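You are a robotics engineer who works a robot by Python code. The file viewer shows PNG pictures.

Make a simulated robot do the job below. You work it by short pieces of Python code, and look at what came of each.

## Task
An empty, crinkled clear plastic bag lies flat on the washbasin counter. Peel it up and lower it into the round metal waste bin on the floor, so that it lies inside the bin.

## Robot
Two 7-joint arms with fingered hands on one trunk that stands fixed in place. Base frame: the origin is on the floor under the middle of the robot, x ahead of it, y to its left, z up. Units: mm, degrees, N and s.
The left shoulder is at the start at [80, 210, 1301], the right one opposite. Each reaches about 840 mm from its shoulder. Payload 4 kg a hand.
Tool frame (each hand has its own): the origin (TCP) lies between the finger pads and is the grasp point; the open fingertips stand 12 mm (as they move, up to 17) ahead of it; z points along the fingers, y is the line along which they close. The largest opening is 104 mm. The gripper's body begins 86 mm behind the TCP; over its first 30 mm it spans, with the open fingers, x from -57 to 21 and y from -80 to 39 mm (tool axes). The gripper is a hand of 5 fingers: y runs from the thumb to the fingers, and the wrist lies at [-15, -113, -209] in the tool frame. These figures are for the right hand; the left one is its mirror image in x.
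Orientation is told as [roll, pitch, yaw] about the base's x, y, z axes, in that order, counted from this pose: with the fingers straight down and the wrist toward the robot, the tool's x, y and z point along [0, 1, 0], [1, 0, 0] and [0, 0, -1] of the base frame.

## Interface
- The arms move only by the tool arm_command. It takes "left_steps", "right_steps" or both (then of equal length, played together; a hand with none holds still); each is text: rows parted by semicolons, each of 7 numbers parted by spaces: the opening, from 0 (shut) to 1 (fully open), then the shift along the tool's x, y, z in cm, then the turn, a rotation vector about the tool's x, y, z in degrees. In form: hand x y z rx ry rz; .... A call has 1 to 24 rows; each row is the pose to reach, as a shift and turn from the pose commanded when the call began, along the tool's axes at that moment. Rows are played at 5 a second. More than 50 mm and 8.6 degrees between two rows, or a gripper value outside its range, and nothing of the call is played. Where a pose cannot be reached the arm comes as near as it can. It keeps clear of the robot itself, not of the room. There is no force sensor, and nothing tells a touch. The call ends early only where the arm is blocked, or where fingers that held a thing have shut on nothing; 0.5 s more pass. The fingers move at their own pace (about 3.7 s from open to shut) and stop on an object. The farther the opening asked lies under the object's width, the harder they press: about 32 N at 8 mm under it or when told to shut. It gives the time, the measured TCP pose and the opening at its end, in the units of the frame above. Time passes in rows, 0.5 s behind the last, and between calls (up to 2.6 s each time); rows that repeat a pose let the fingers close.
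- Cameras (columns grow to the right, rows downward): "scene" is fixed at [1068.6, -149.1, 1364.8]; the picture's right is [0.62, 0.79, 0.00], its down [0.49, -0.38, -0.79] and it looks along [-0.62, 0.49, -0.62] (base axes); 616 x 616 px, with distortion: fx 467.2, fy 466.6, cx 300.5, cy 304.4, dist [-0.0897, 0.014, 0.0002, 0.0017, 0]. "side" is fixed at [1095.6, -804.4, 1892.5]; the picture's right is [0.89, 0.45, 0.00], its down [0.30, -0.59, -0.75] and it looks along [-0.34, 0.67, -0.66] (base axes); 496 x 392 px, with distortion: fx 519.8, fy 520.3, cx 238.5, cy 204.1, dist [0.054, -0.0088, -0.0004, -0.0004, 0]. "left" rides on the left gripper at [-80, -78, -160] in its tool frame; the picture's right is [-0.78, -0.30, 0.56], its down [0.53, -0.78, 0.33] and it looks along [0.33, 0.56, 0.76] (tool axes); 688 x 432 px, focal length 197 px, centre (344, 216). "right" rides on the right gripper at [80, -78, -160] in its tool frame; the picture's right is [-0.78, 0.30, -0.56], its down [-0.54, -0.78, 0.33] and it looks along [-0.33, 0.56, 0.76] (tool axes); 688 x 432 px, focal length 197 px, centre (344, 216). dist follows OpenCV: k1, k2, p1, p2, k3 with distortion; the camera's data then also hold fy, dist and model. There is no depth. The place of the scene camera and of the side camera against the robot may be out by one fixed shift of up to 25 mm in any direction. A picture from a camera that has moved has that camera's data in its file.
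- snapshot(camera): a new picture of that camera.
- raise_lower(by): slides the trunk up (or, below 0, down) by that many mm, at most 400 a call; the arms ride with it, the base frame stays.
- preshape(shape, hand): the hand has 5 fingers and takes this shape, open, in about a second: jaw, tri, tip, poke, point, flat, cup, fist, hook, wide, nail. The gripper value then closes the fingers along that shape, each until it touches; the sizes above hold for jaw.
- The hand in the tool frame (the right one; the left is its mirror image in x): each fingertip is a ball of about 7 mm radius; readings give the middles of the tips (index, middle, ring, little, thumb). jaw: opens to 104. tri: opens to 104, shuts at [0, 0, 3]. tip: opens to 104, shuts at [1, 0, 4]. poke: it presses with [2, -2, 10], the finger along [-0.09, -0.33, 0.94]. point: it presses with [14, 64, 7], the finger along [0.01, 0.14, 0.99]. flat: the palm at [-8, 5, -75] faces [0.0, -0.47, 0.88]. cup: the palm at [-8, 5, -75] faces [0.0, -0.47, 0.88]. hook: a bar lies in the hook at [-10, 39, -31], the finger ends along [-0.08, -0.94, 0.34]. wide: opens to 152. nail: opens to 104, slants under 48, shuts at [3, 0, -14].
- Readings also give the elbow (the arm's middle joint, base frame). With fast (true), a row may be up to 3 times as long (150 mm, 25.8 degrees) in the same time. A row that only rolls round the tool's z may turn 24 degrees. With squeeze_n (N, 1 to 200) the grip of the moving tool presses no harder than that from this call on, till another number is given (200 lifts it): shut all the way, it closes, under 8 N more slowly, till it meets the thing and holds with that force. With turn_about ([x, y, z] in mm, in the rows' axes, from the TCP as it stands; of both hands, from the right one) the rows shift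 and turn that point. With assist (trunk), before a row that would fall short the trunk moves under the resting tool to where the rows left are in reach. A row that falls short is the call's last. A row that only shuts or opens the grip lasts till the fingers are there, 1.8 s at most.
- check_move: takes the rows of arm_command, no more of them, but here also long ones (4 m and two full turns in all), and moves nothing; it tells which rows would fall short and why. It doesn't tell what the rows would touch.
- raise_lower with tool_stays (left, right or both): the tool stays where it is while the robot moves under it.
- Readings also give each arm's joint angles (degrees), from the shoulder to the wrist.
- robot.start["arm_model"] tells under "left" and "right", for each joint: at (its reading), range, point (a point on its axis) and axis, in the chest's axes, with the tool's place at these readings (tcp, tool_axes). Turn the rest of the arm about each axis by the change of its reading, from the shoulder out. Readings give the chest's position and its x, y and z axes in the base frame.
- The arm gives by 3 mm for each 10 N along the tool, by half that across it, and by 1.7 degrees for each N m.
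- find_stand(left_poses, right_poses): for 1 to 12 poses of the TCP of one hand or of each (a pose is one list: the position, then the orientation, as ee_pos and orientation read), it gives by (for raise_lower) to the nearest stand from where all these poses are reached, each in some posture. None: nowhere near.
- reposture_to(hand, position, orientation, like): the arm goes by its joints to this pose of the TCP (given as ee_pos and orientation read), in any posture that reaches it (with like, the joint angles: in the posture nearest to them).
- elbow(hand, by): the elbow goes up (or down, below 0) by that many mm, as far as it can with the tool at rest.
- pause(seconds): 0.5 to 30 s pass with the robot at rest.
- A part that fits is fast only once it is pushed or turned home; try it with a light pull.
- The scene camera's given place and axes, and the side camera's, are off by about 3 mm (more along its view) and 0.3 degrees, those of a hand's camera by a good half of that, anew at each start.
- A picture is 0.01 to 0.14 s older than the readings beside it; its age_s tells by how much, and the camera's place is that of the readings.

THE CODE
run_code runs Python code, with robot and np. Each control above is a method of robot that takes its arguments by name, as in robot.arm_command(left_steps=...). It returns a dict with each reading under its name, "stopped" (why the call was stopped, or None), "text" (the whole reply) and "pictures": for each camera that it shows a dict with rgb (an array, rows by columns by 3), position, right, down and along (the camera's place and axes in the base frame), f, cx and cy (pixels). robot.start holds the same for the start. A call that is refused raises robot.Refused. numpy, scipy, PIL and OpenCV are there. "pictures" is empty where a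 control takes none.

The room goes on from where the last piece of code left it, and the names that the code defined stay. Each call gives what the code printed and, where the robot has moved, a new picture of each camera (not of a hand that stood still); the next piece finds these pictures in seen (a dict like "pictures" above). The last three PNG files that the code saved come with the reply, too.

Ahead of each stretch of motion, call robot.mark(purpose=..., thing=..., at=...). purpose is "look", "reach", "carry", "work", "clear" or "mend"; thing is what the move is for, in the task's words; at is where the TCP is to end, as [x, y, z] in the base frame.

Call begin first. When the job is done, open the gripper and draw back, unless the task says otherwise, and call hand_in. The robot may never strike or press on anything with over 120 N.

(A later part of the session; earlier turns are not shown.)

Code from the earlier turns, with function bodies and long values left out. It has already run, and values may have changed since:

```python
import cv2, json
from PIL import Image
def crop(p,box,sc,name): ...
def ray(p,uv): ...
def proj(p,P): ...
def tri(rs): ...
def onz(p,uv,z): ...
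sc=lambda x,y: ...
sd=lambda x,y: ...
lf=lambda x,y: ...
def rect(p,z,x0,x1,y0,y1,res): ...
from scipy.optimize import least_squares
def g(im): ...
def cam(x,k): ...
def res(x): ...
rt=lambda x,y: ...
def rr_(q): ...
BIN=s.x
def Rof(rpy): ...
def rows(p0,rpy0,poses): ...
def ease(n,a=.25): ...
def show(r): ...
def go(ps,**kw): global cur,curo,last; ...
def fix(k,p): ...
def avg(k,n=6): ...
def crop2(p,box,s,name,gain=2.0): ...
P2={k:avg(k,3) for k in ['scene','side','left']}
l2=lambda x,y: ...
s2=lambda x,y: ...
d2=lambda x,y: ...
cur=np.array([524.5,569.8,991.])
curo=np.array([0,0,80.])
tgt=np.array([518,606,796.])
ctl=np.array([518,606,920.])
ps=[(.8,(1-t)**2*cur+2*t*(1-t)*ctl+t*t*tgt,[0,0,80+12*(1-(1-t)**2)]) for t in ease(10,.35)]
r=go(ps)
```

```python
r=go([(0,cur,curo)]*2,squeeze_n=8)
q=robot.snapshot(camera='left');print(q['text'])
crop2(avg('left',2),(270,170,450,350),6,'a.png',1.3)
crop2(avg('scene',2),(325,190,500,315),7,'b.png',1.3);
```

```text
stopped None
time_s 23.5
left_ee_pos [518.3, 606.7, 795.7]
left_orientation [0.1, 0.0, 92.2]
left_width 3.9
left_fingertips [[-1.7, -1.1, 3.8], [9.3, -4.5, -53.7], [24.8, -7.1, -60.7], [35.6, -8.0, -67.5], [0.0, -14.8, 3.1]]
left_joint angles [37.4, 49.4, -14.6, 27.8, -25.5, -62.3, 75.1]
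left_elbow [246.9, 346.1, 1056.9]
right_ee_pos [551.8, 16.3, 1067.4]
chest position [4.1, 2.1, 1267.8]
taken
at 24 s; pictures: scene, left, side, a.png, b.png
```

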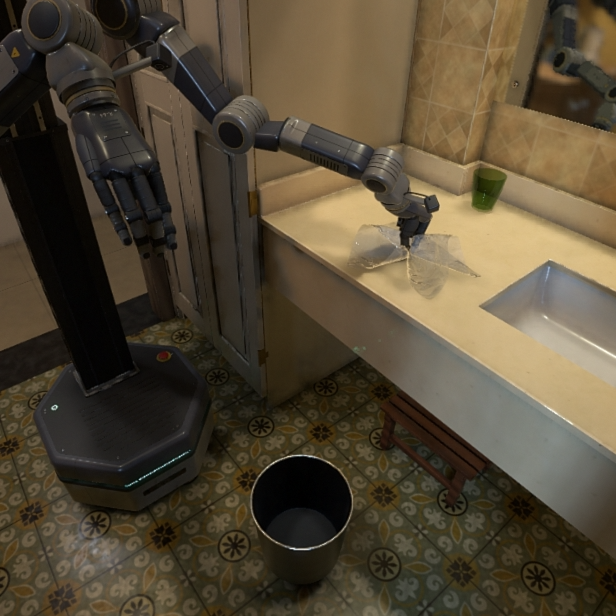

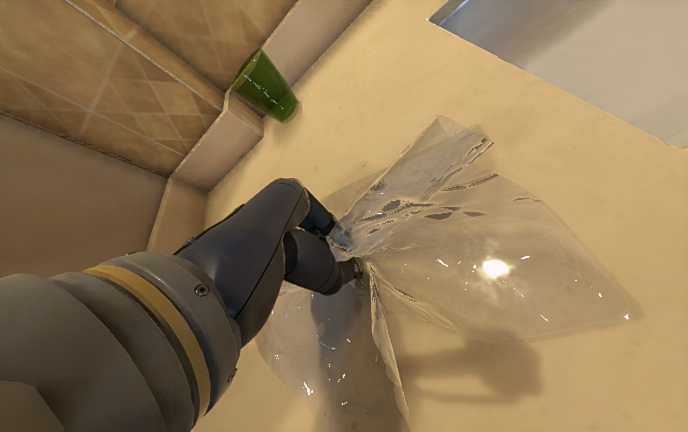

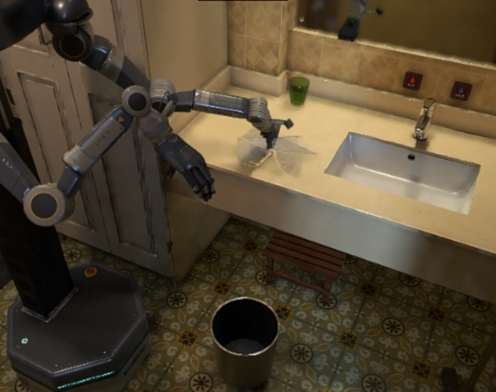

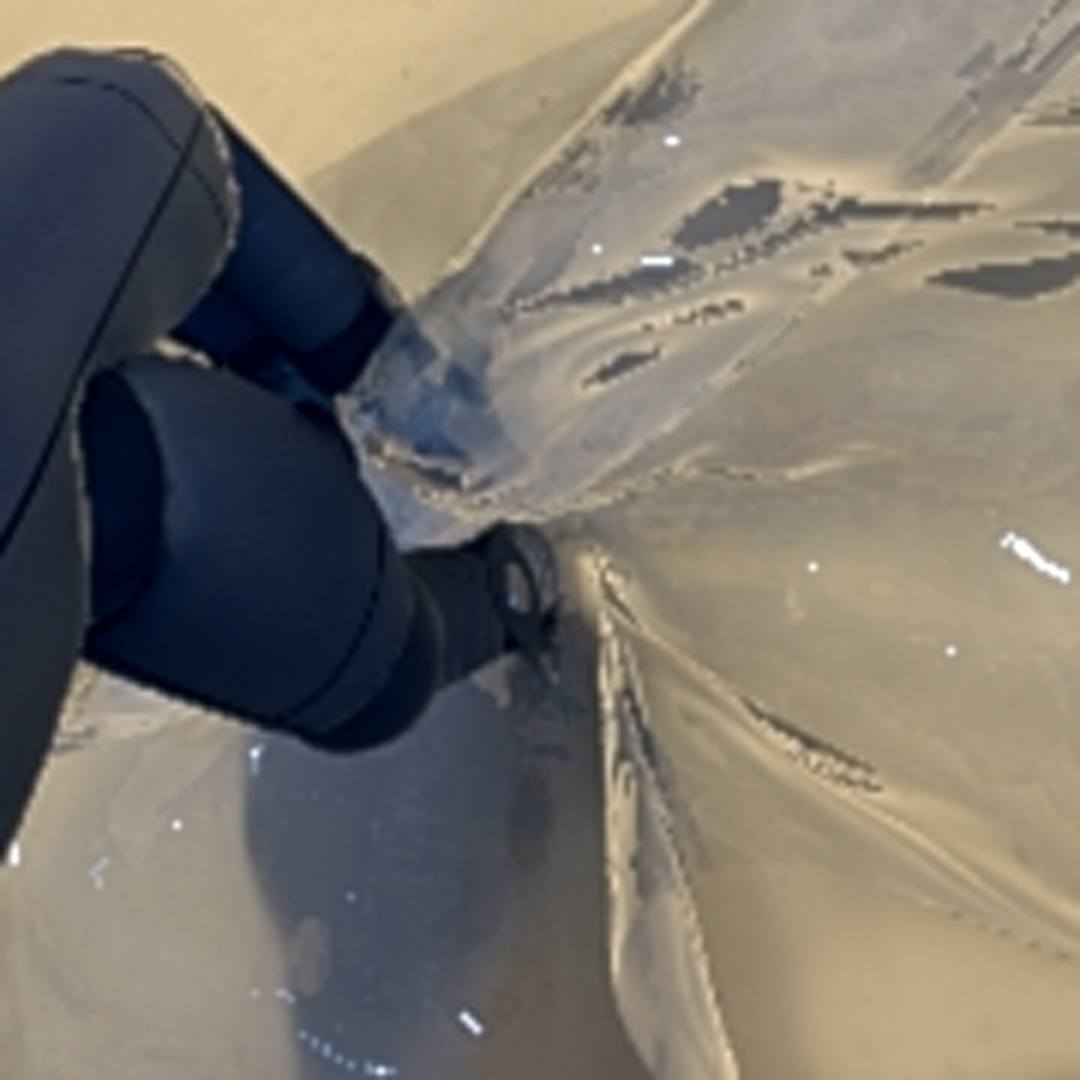

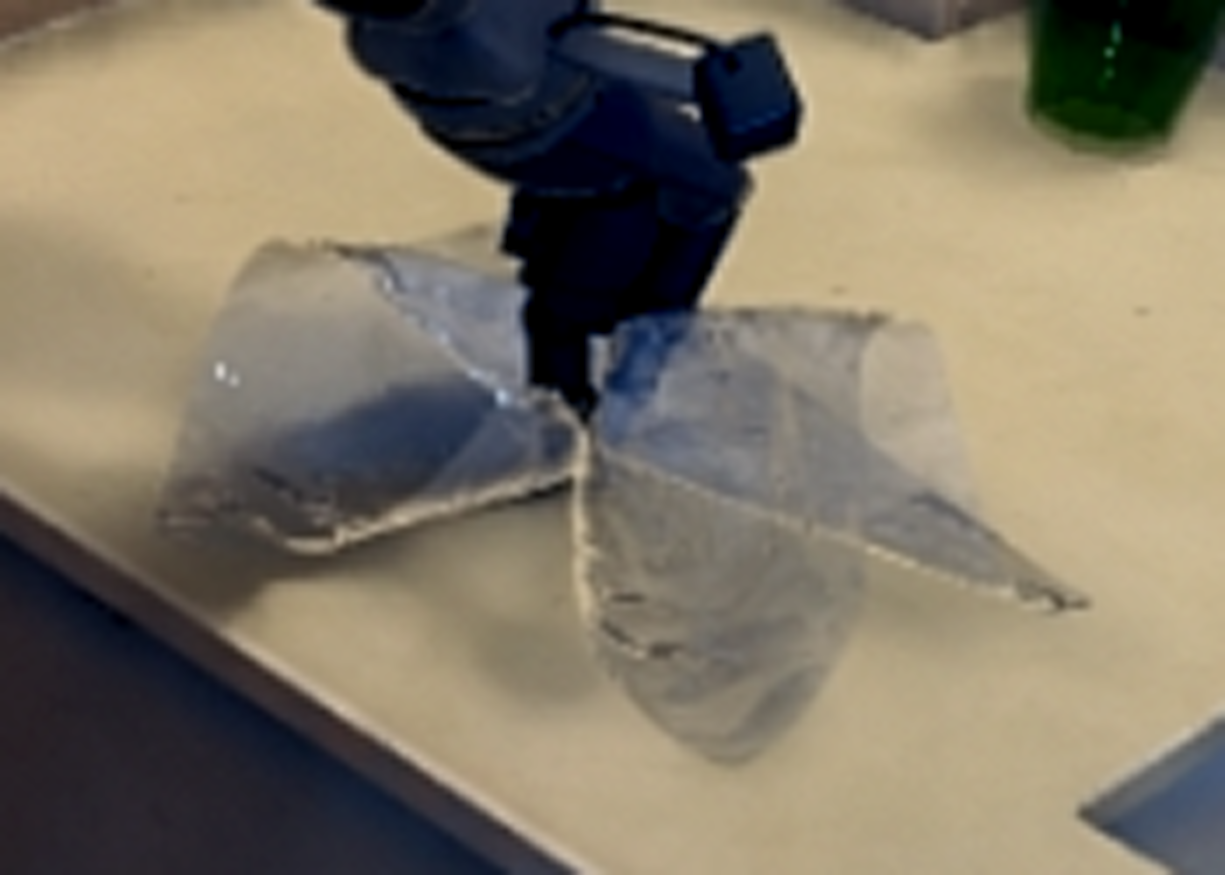

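```python
robot.mark(purpose='carry',thing='clear plastic bag',at=[604,231,200])
tgt=np.array([520,598,930.]);ctl=np.array([518,606,870.])
ps=[(0,(1-t)**2*cur+2*t*(1-t)*ctl+t*t*tgt,[0,0,92-2*t]) for t in ease(11,.35)]
r=go(ps)
P3={k:avg(k,2) for k in ['scene','side','left']}
crop2(P3['left'],(230,100,630,432),3,'a.png',1.3)
crop2(P3['scene'],(325,140,520,315),6,'b.png',1.3);
```

```text
stopped None
time_s 26.1
left_ee_pos [522.1, 598.4, 929.9]
left_orientation [0.1, -0.1, 90.1]
left_width 3.4
left_fingertips [[-1.7, -1.1, 3.8], [8.3, -1.6, -58.6], [24.9, -4.0, -65.5], [37.2, -5.6, -71.4], [0.0, -14.8, 3.1]]
left_joint angles [39.4, 50.2, -14.4, 52.8, -21.3, -83.8, 60.9]
left_elbow [244.1, 352.2, 1062.1]
right_ee_pos [551.9, 16.2, 1067.3]
chest position [4.3, 2.2, 1267.9]
at 26 s; pictures: scene, left, side, a.png, b.png
```

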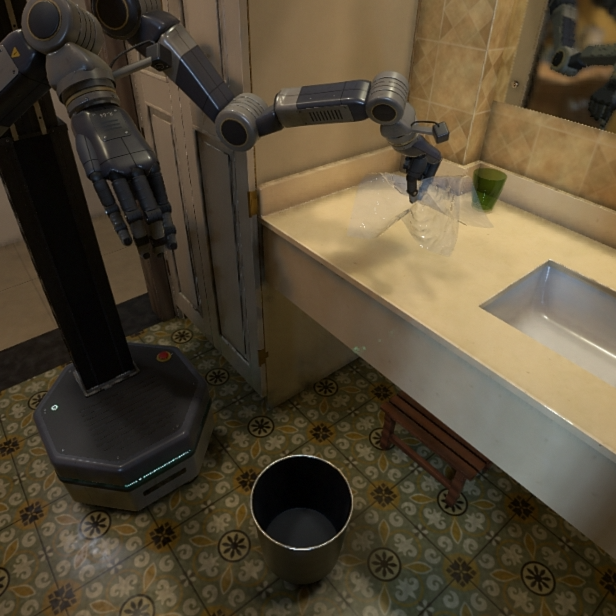

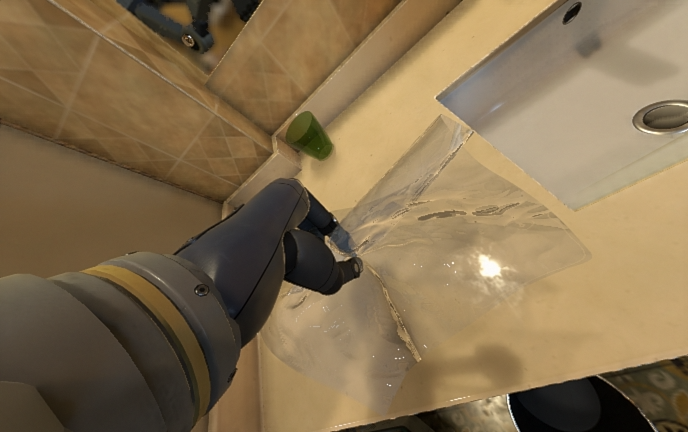

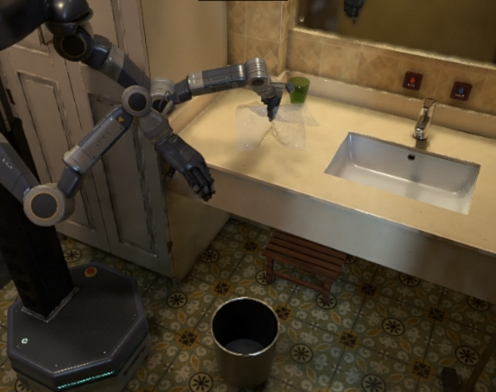

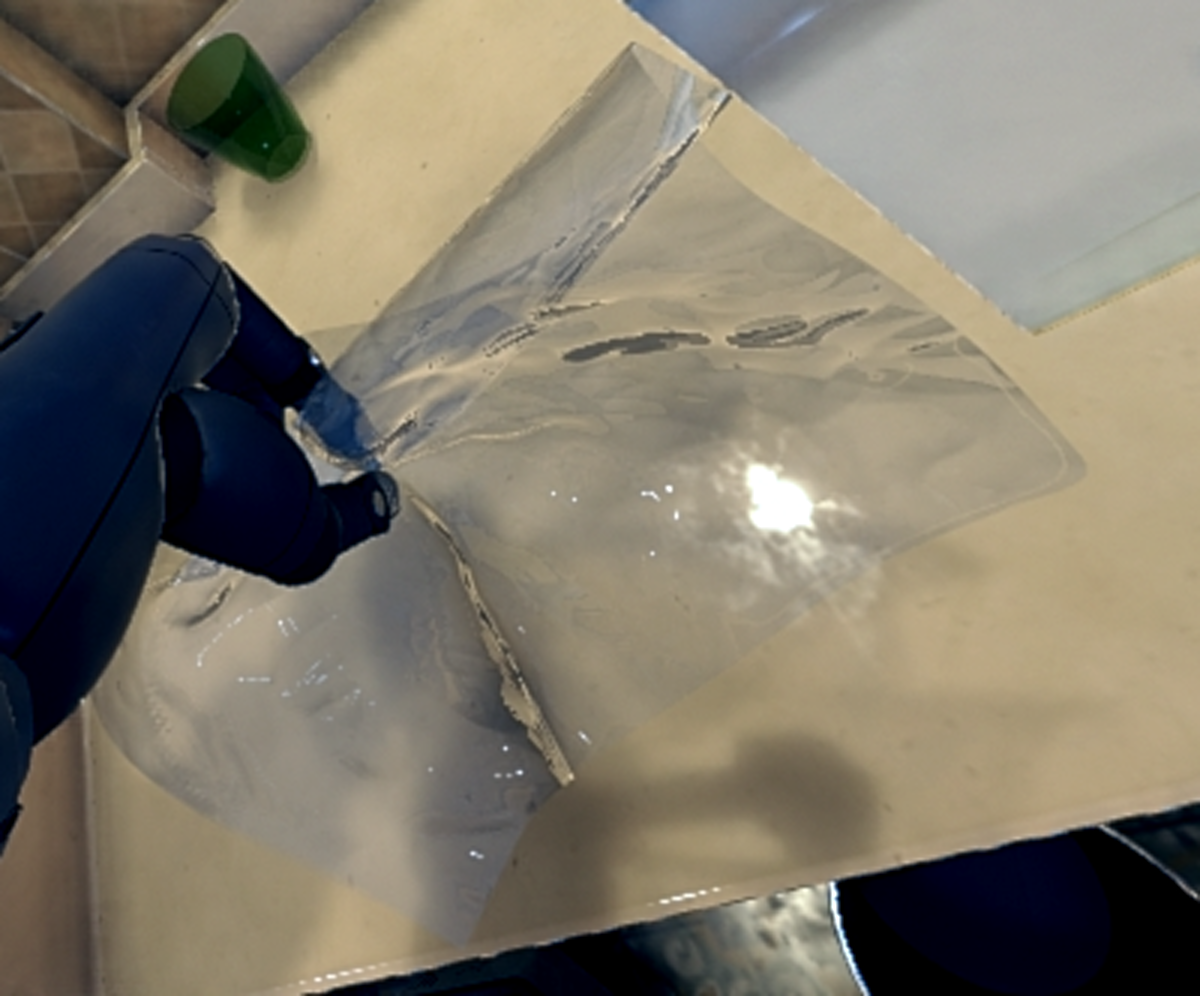

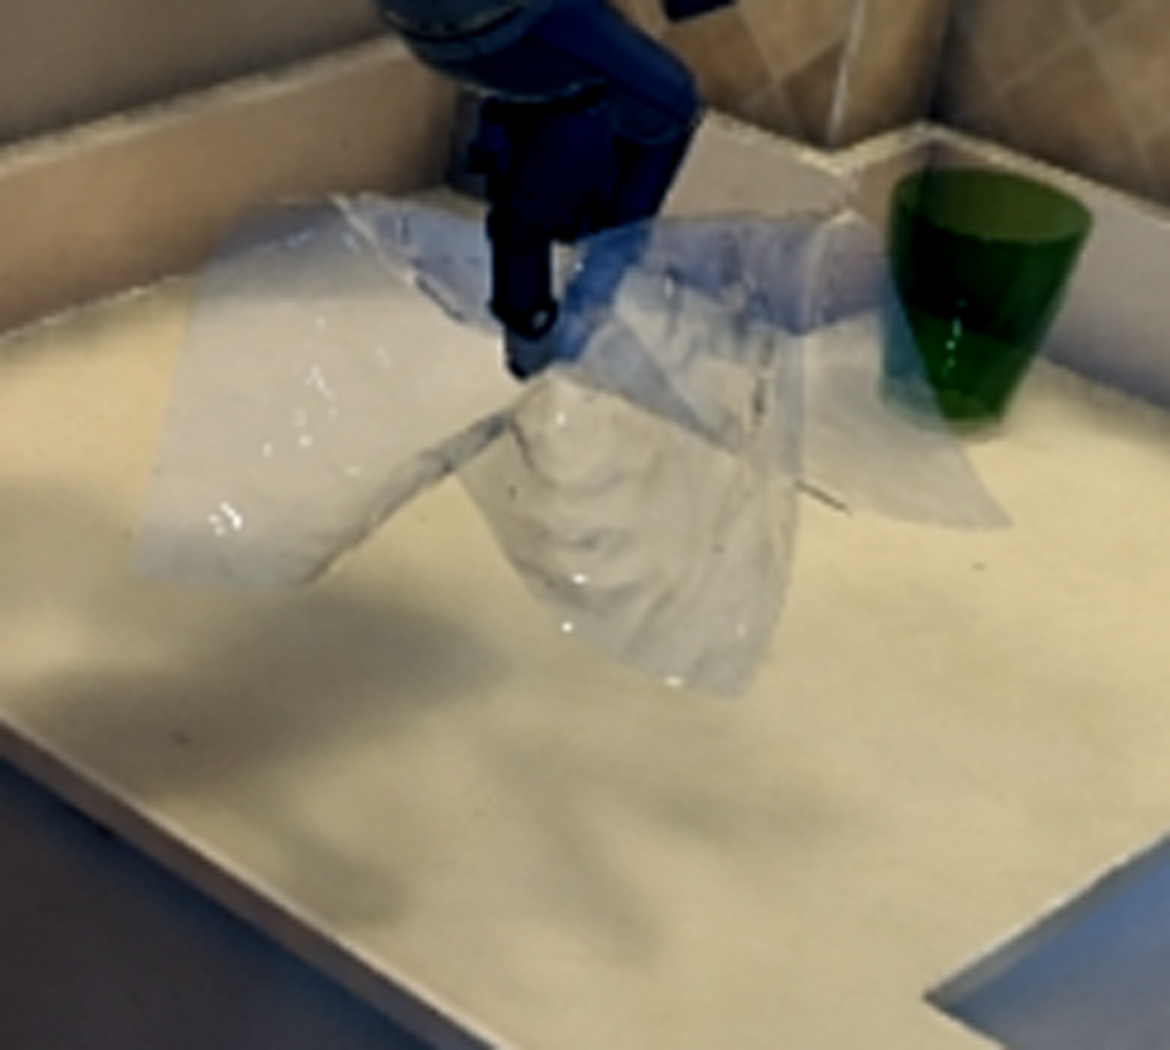

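```python
crop2(P3['side'],(225,85,335,165),10,'c.png',2)
l3=lambda x,y:ray(P3['left'],(230+(x+.5)/3-.5,100+(y+.5)/3-.5))
s3=lambda x,y:ray(P3['scene'],(325+(x+.5)/6-.5,140+(y+.5)/6-.5))
T=np.array(last['left_ee_pos'])
for n,rs in {'A':[l3(467,945),s3(130,575)],'D':[l3(1088,470),s3(742,697)],'C':[l3(635,42),s3(1013,525)],'F':[l3(730,93),s3(850,212)],'front':[l3(572,782),s3(305,585)],'Lr':[l3(90,715),s3(215,240)]}.items():
    X,e=tri(rs);print(n,X,X-T,np.array(e))
```

```text
A [460.1  462.27 850.5 ] [ -62.   -136.13  -79.4 ] [2.39 2.39]
D [670.85 522.63 885.12] [148.75 -75.77 -44.78] [2.89 2.89]
C [665.73 685.68 897.74] [143.63  87.28 -32.16] [11.89 11.89]
F [ 633.85  574.98 1015.98] [111.75 -23.42  86.08] [2. 2.]
front [517.41 493.83 860.46] [  -4.69 -104.57  -69.44] [5.69 5.69]
Lr [383.81 564.87 926.56] [-138.29  -33.53   -3.34] [2.41 2.41]
at 26 s; pictures: c.png
```

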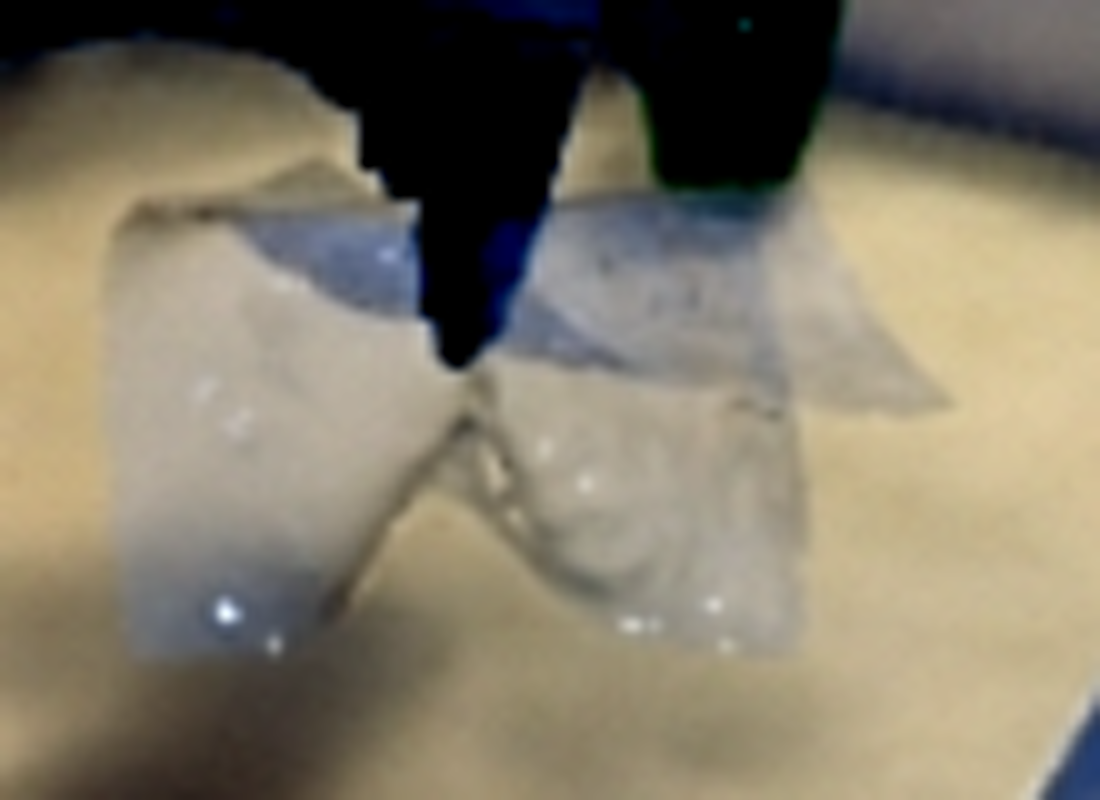

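```python
robot.mark(purpose='carry',thing='clear plastic bag',at=[605,250,90])
cur=np.array([522,598.3,930.]);curo=np.array([0,0,90.])
tgt=np.array([648,224,930.])
ps=[(0,cur+(tgt-cur)*t,[0,0,90*(1-t)]) for t in ease(17,.3)]
r=go(ps)
P4={k:avg(k,2) for k in ['scene','side','left']}
crop2(P4['left'],(230,100,630,432),3,'a.png',1.3)
crop2(P4['scene'],(170,190,450,450),4,'b.png',1.5);
crop2(P4['side'],(160,140,320,300),7,'c.png',1.5);
```

```text
stopped None
time_s 30.3
left_ee_pos [647.3, 221.9, 931.7]
left_orientation [-0.2, -0.1, 0.0]
left_width 3.4
left_fingertips [[-1.7, -1.1, 3.8], [8.3, -1.6, -58.6], [24.9, -4.0, -65.5], [37.2, -5.6, -71.4], [0.9, -14.4, 2.7]]
left_joint angles [20.6, 42.3, -29.6, 70.2, 15.0, -70.6, 8.8]
left_elbow [253.3, 286.3, 1035.2]
right_ee_pos [551.8, 15.9, 1067.3]
chest position [3.6, 1.3, 1267.6]
at 30 s; pictures: scene, left, side, a.png, b.png, c.png
```

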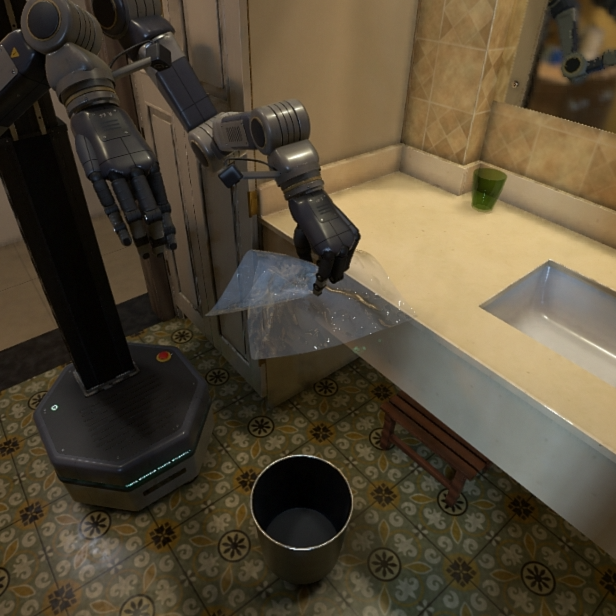

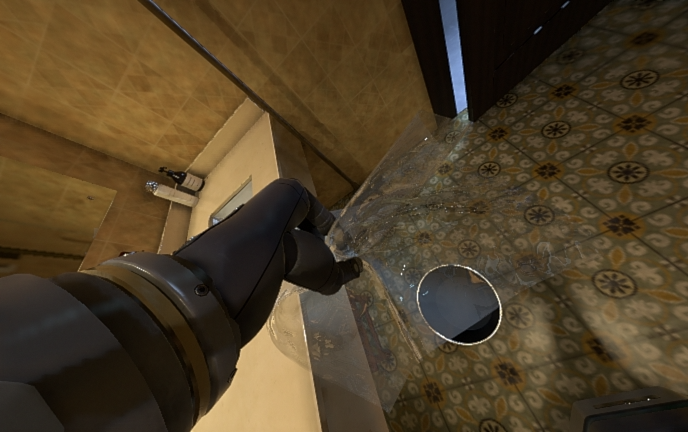

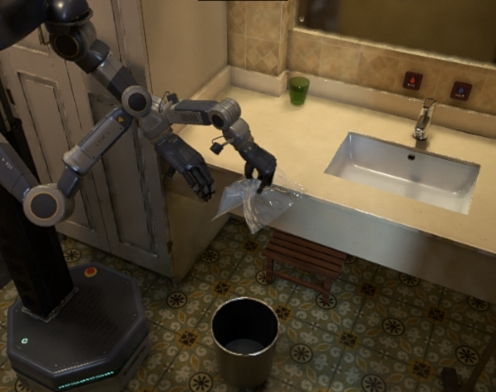

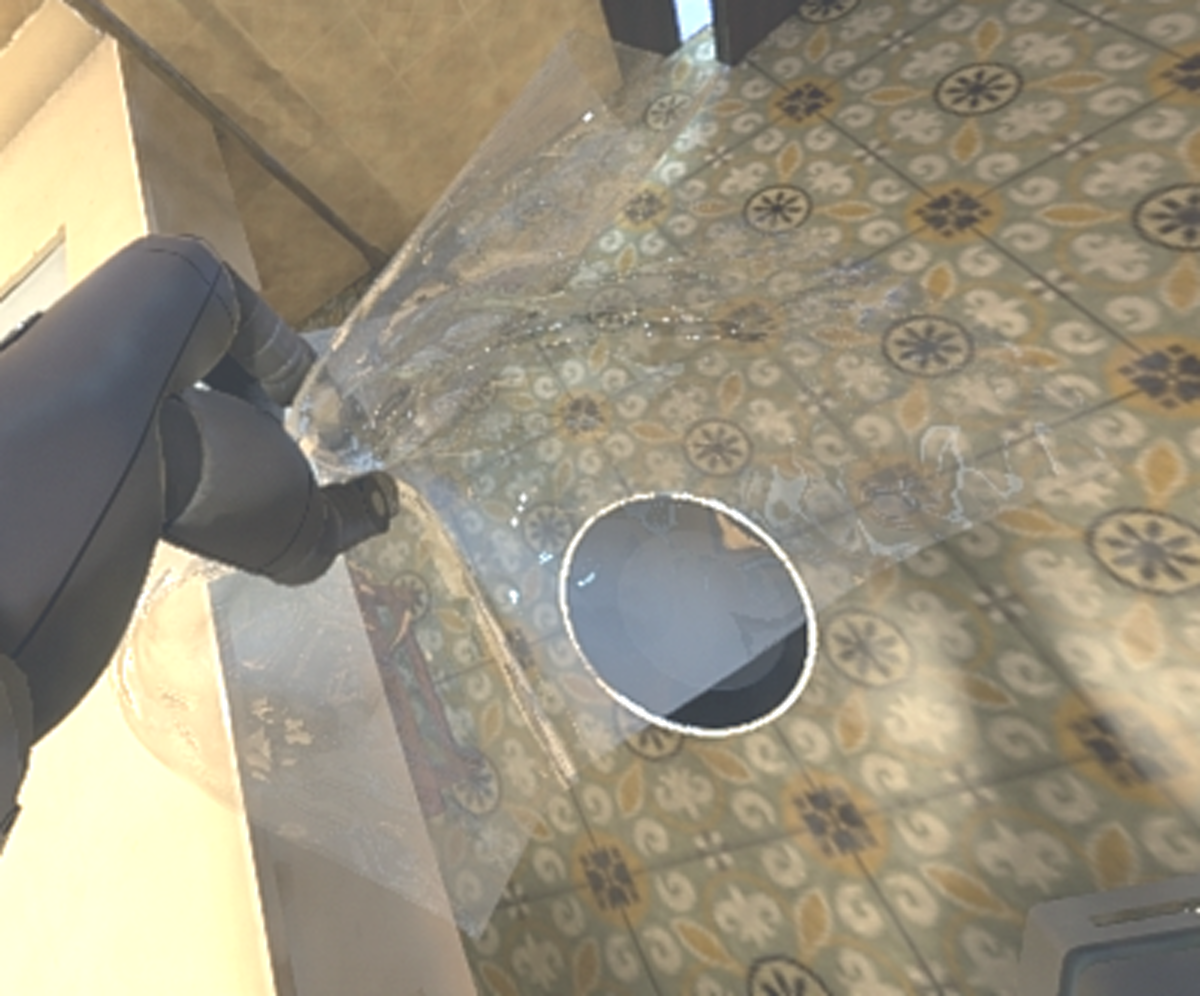

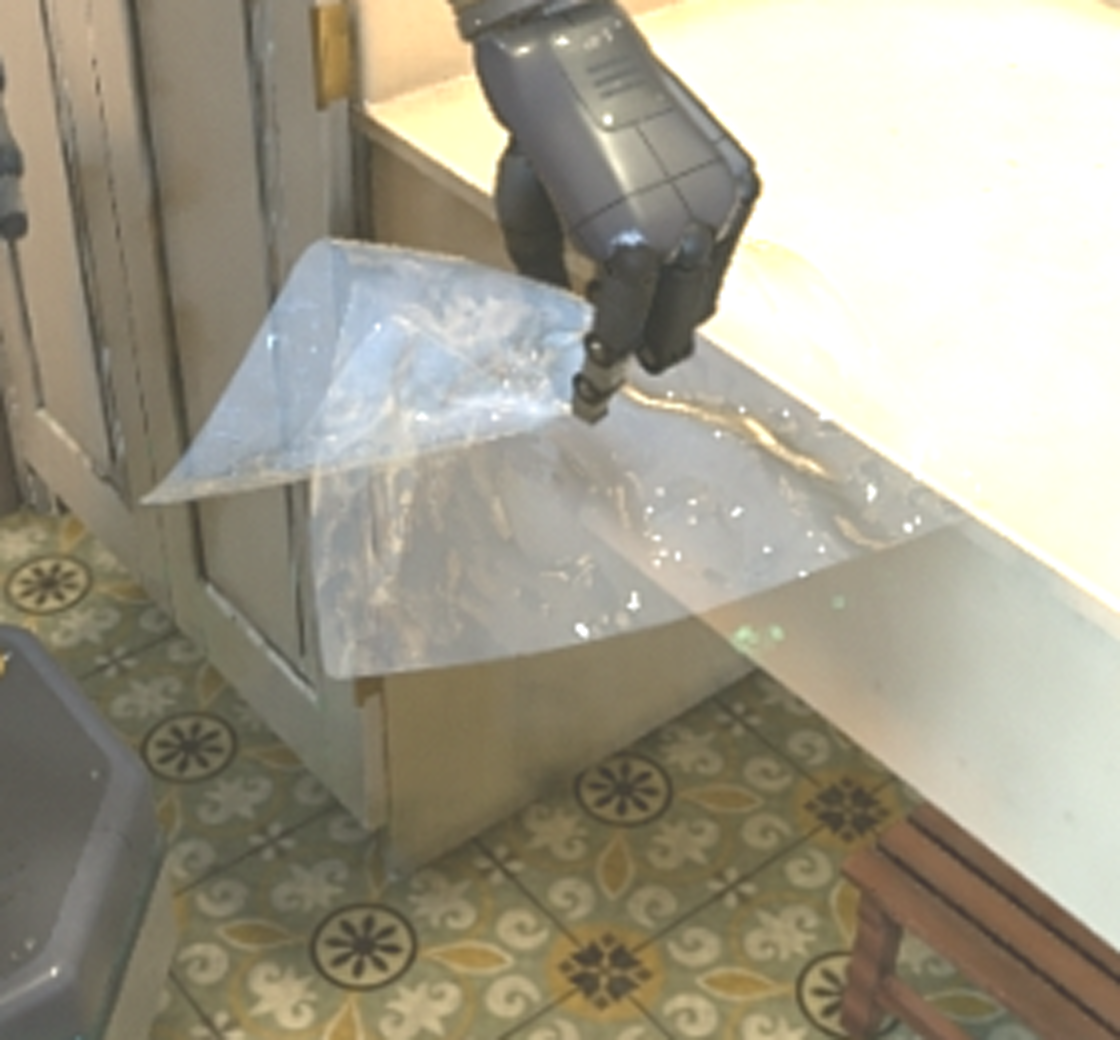

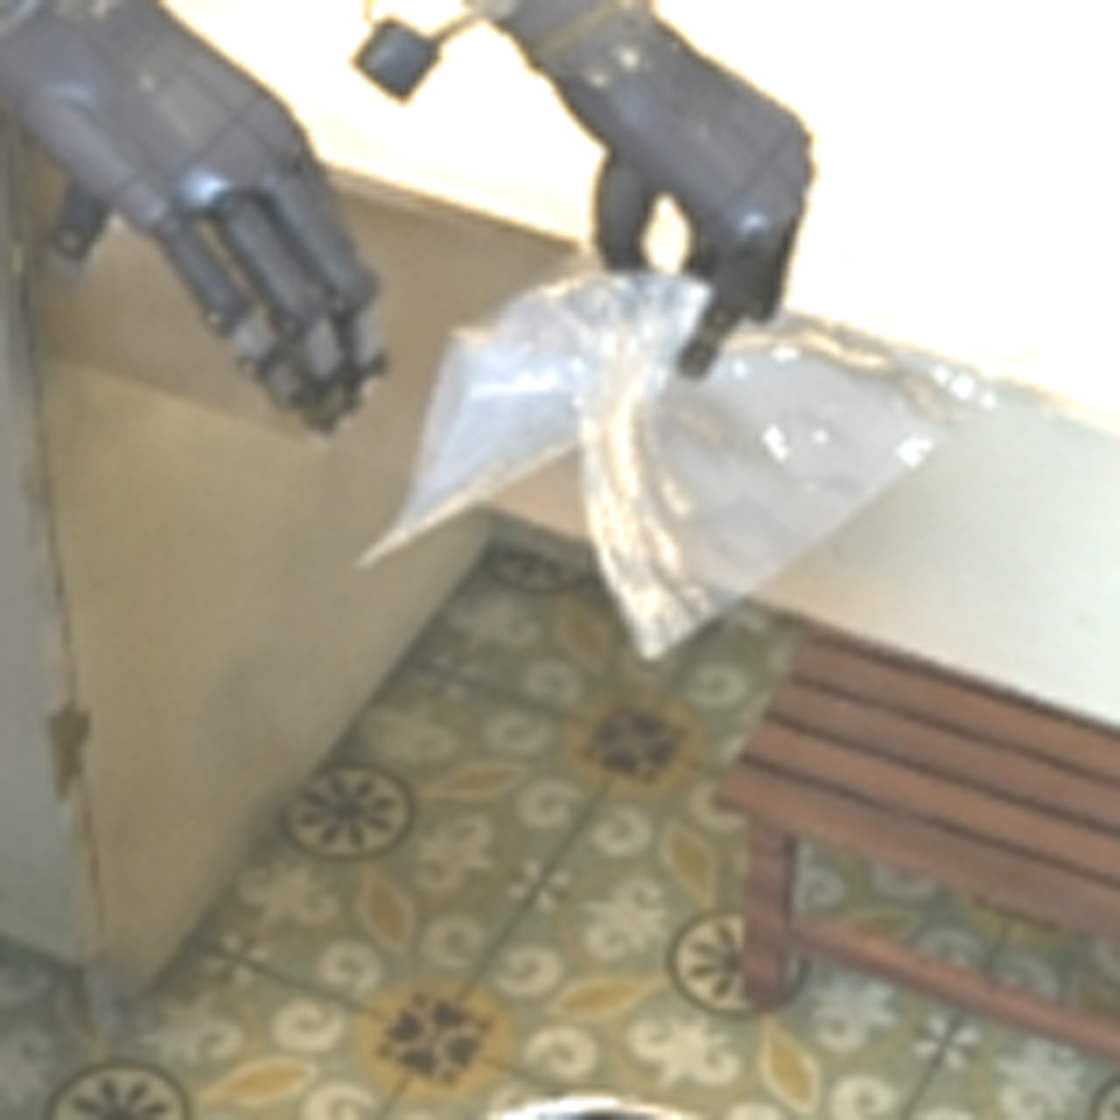

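```python
l4=lambda x,y:ray(P4['left'],(230+(x+.5)/3-.5,100+(y+.5)/3-.5))
s4=lambda x,y:ray(P4['scene'],(170+(x+.5)/4-.5,190+(y+.5)/4-.5))
d4=lambda x,y:ray(P4['side'],(160+(x+.5)/7-.5,140+(y+.5)/7-.5))
T=np.array(last['left_ee_pos'])
for n,rs in {'D':[l4(1092,475),s4(138,503),d4(355,568)],'C':[l4(575,30),s4(330,680),d4(648,662)],'B':[s4(1000,508),d4(1010,385)],'F':[s4(325,238),d4(520,290)]}.items():
    X,e=tri(rs);print(n,X,X-T,np.array(e))
im=cv2.resize(P4['left']['rgb'][250:360,400:520],None,fx=8,fy=8,interpolation=cv2.INTER_CUBIC)
im=np.clip(im*2.,0,255).astype('uint8')
a=np.radians(np.arange(0,360,10))
for z,rad,col in [(258,125.7,(255,0,0)),(5,110,(0,255,0))]:
    for u,v in proj(P4['left'],np.stack([604+rad*np.cos(a),231+rad*np.sin(a),a*0+z],1)):
        cv2.circle(im,(int((u-400+.5)*8),int((v-250+.5)*8)),3,col,-1)
Image.fromarray(im).save('a.png')
```

```text
D [571.21  73.49 903.49] [ -76.09 -148.41  -28.21] [3.11 3.14 0.42]
C [716.3   71.13 933.72] [  69.   -150.77    2.02] [28.75  9.88 19.54]
B [733.2  366.4  848.31] [ 85.9  144.5  -83.39] [9.03 9.03]
F [ 613.12  132.15 1015.26] [-34.18 -89.75  83.56] [0.23 0.23]
at 30 s; pictures: a.png
```

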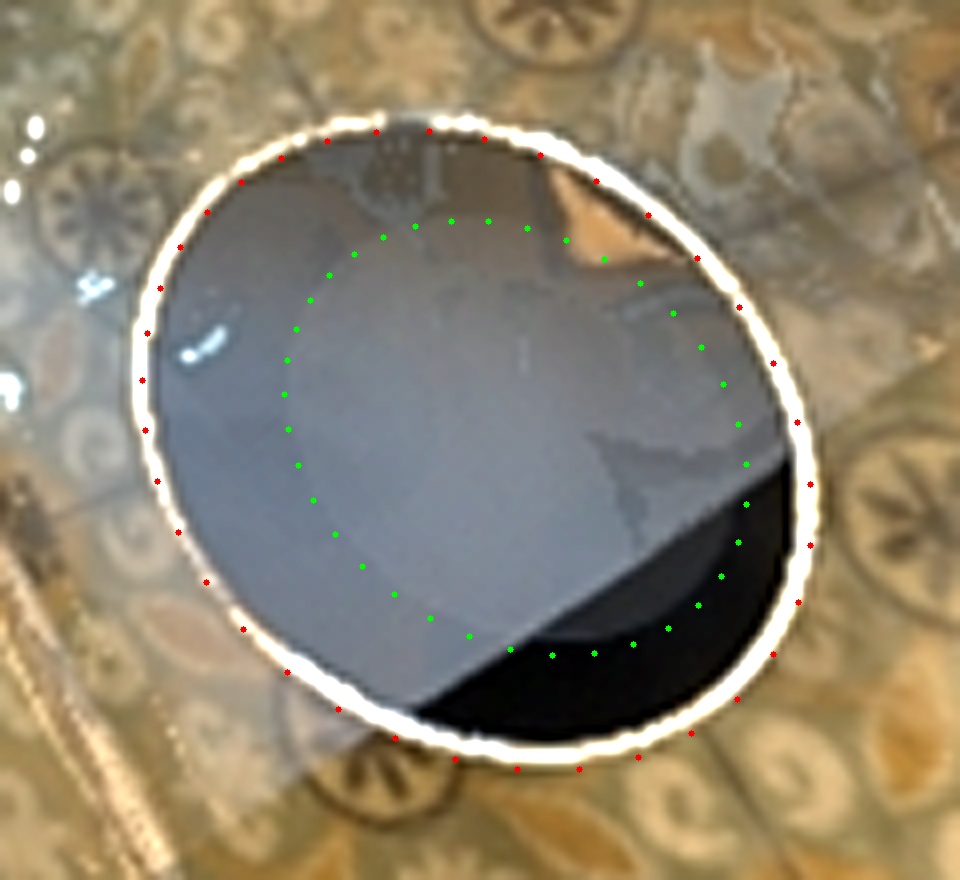

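```python
r=robot.raise_lower(by=-400);show(r)
if not r['stopped'] and r['left_width']>2:
    r=robot.raise_lower(by=-215);show(r)
last=r
def look():
    global PP
    PP={k:avg(k,3) for k in ['scene','side','left','right']}
    def c(k,box,s):
        a=PP[k]['rgb'][box[1]:box[3],box[0]:box[2]].astype('f')/255
        return cv2.resize(np.clip(a**.6*1.25*255,0,255).astype('uint8'),None,fx=s,fy=s,interpolation=cv2.INTER_CUBIC)
    Image.fromarray(np.hstack([c('scene',(210,380,400,600),4),c('side',(180,282,310,392),8)])).save('a.png')
    Image.fromarray(c('left',(100,0,688,432),2)).save('b.png')
    Image.fromarray(c('right',(0,50,340,350),3)).save('c.png')
look()
```

```text
stopped None
time_s 35.5
left_ee_pos [645.9, 221.3, 531.9]
left_orientation [-0.2, -0.1, 0.0]
left_width 3.4
left_fingertips [[-1.7, -1.1, 3.8], [8.3, -1.6, -58.6], [24.9, -4.0, -65.5], [37.2, -5.6, -71.4], [0.9, -14.4, 2.7]]
left_joint angles [20.6, 42.6, -29.8, 70.1, 15.1, -70.6, 9.1]
left_elbow [254.2, 288.5, 634.7]
right_ee_pos [553.4, 16.6, 668.7]
chest position [2.2, 0.1, 866.9]
stopped None
time_s 38.8
left_ee_pos [646.7, 221.1, 318.3]
left_orientation [-0.3, -0.1, 0.0]
left_width 3.4
left_fingertips [[-1.7, -1.1, 3.8], [8.3, -1.6, -58.6], [24.9, -4.0, -65.5], [37.2, -5.6, -71.4], [0.9, -14.4, 2.7]]
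left_joint angles [20.7, 42.7, -30.0, 69.9, 15.2, -70.5, 9.1]
left_elbow [255.8, 287.1, 420.5]
right_ee_pos [552.6, 15.3, 452.1]
chest position [2.5, 0.4, 652.6]
at 39 s; pictures: scene, right, left, side, a.png, b.png, c.png
```

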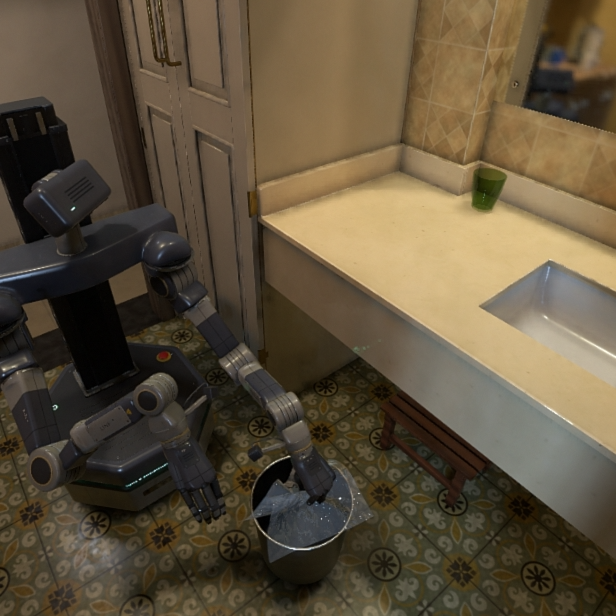

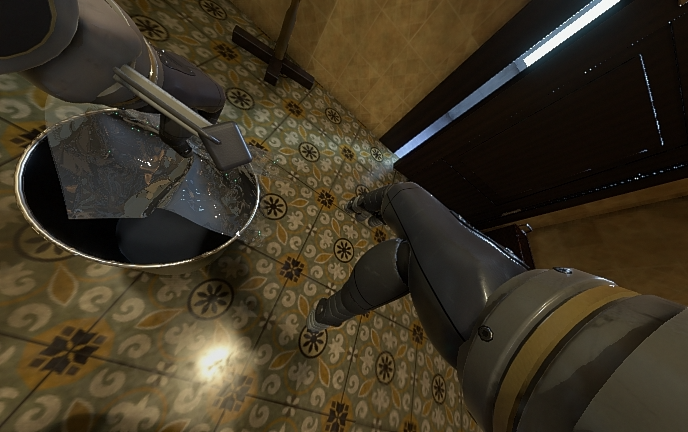

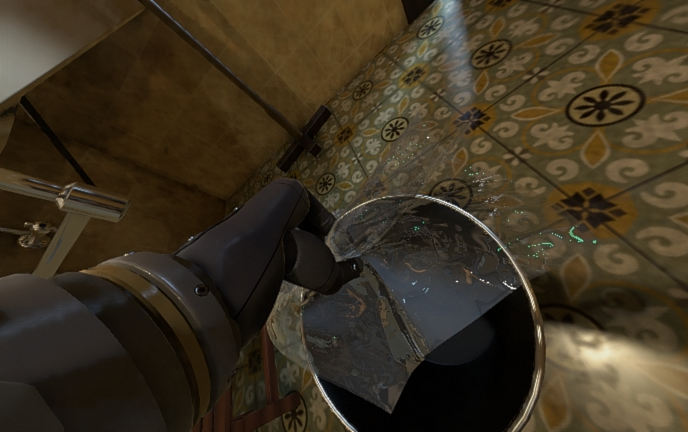

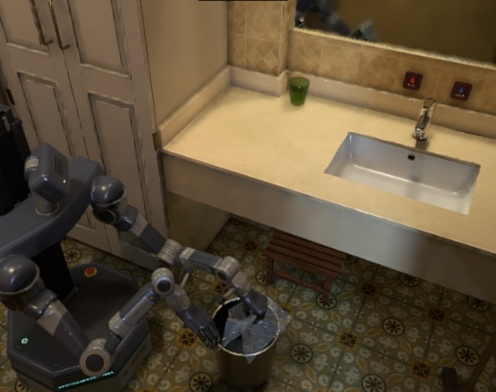

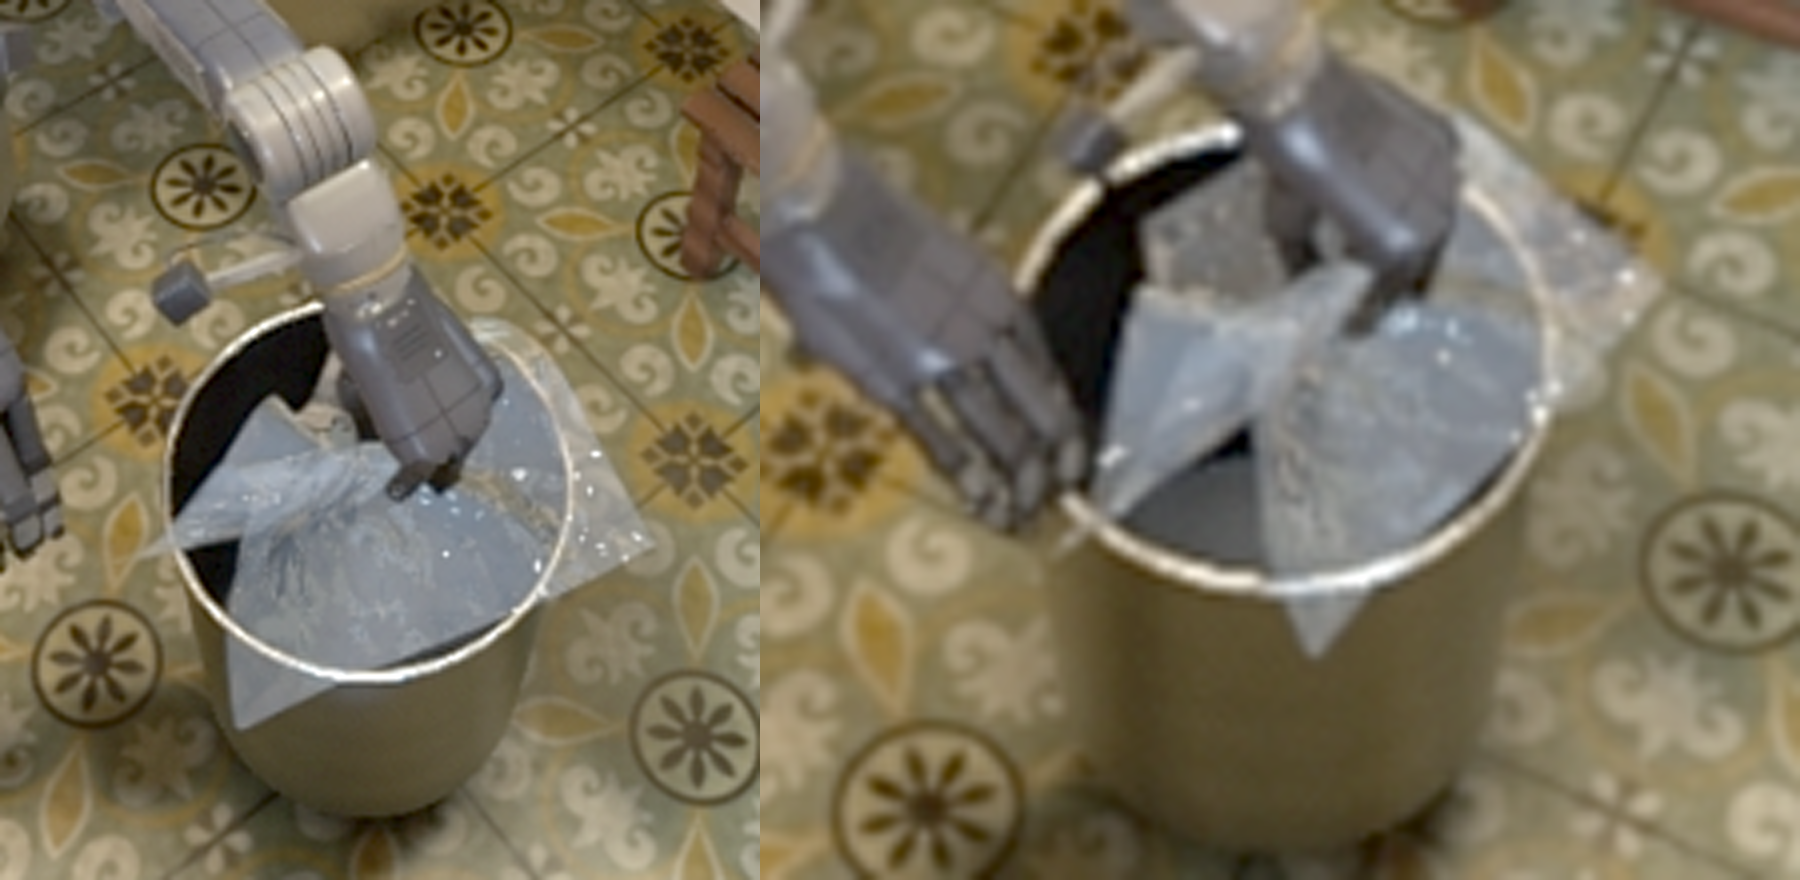

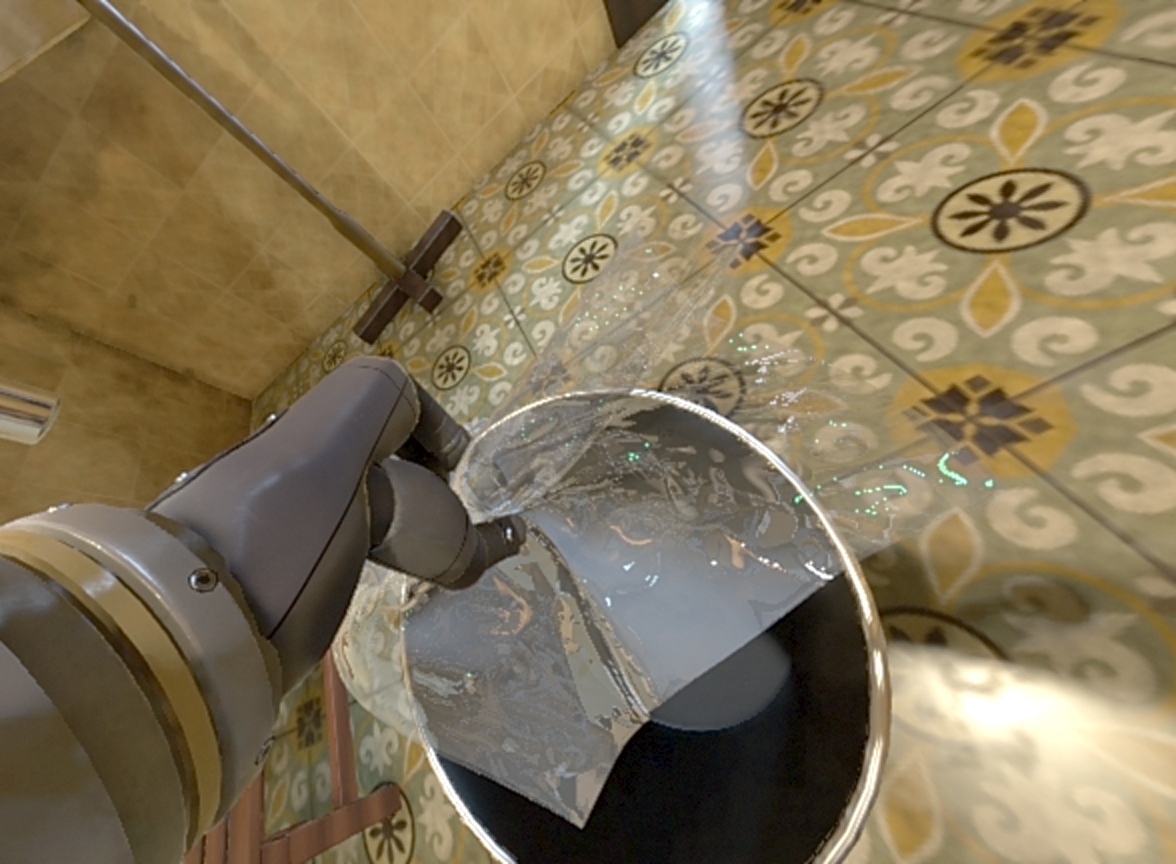

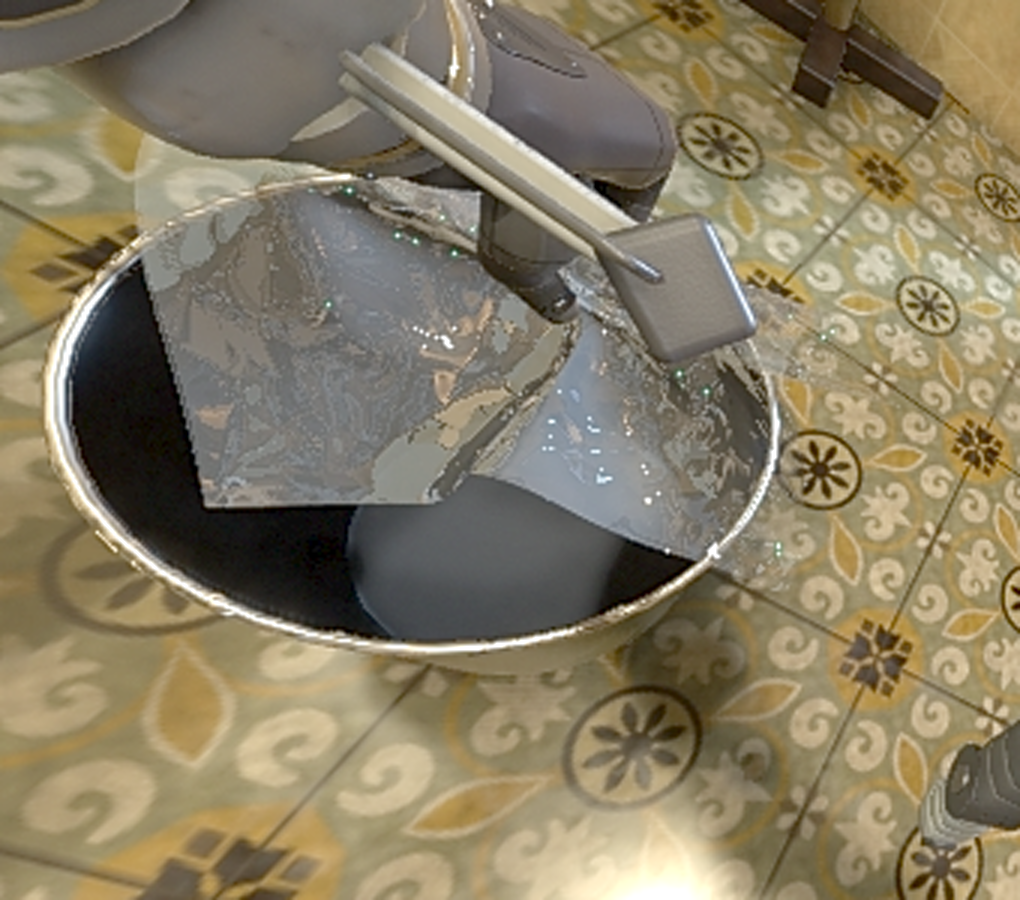

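```python
def fitrim(pics,q0):
    ob=[]
    for k,p in pics.items():
        im=cv2.cvtColor(p['rgb'],cv2.COLOR_RGB2GRAY).astype('f')
        for a in np.radians(np.arange(0,360,6)):
            rr=np.arange(q0[3]-12,q0[3]+12,.5)
            uv=proj(p,np.stack([q0[0]+rr*np.cos(a),q0[1]+rr*np.sin(a),rr*0+q0[2]],1)).astype('f')
            val=cv2.remap(im,uv[None,:,0],uv[None,:,1],cv2.INTER_LINEAR)[0];i=val.argmax()
            if val[i]>np.median(val)+45 and 2<i<len(rr)-3: ob.append((k,uv[i]))
    R_=[ray(pics[k],uv) for k,uv in ob];O=np.array([o for o,v in R_]);V=np.array([v for o,v in R_])
    f=lambda q:np.linalg.norm((O+V*((q[2]-O[:,2])/V[:,2])[:,None])[:,:2]-q[:2],axis=1)-q[3]
    s=least_squares(f,q0,loss='soft_l1');return s.x,len(ob),np.median(abs(s.fun))
b,n,e=fitrim(PP,BIN);print(b,n,e)
assert np.linalg.norm(b[:2]-BIN[:2])<6
cur=np.array([647,221.5,317.]);curo=np.array([0,0,0.])
tgt=np.array([610,245,165.]);ctl=np.array([612,240,265.])
ps=[(0,(1-t)**2*cur+2*t*(1-t)*ctl+t*t*tgt,[0,12*t**1.5,0]) for t in ease(14,.25)]
print(robot.check_move(left_steps=rows(cur,curo,ps+[(0,[607,248,80],[0,15,0])]))['text'])
r=go(ps);look()
```

```text
[603.79 229.96 257.9  125.67] 131 1.2955749510823438
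every row is in reach
left fingertips at the last pose, as now bent (base frame): [[606.0, 246.0, 77.0], [621.0, 257.0, 137.0], [621.0, 273.0, 144.0], [621.0, 285.0, 149.0], [593.0, 249.0, 80.0]]
stopped None
time_s 42.8
left_ee_pos [609.7, 246.9, 164.0]
left_orientation [0.0, 11.9, 0.3]
left_width 3.4
left_fingertips [[-1.7, -1.1, 3.8], [8.3, -1.6, -58.6], [24.9, -4.0, -65.5], [37.2, -5.6, -71.4], [0.0, -14.9, 3.0]]
left_joint angles [19.5, 39.1, -29.5, 47.8, 17.0, -58.3, 2.6]
left_elbow [241.0, 279.2, 408.6]
right_ee_pos [553.4, 15.6, 450.8]
chest position [2.5, 0.4, 652.5]
at 43 s; pictures: scene, left, side, a.png, b.png, c.png
```

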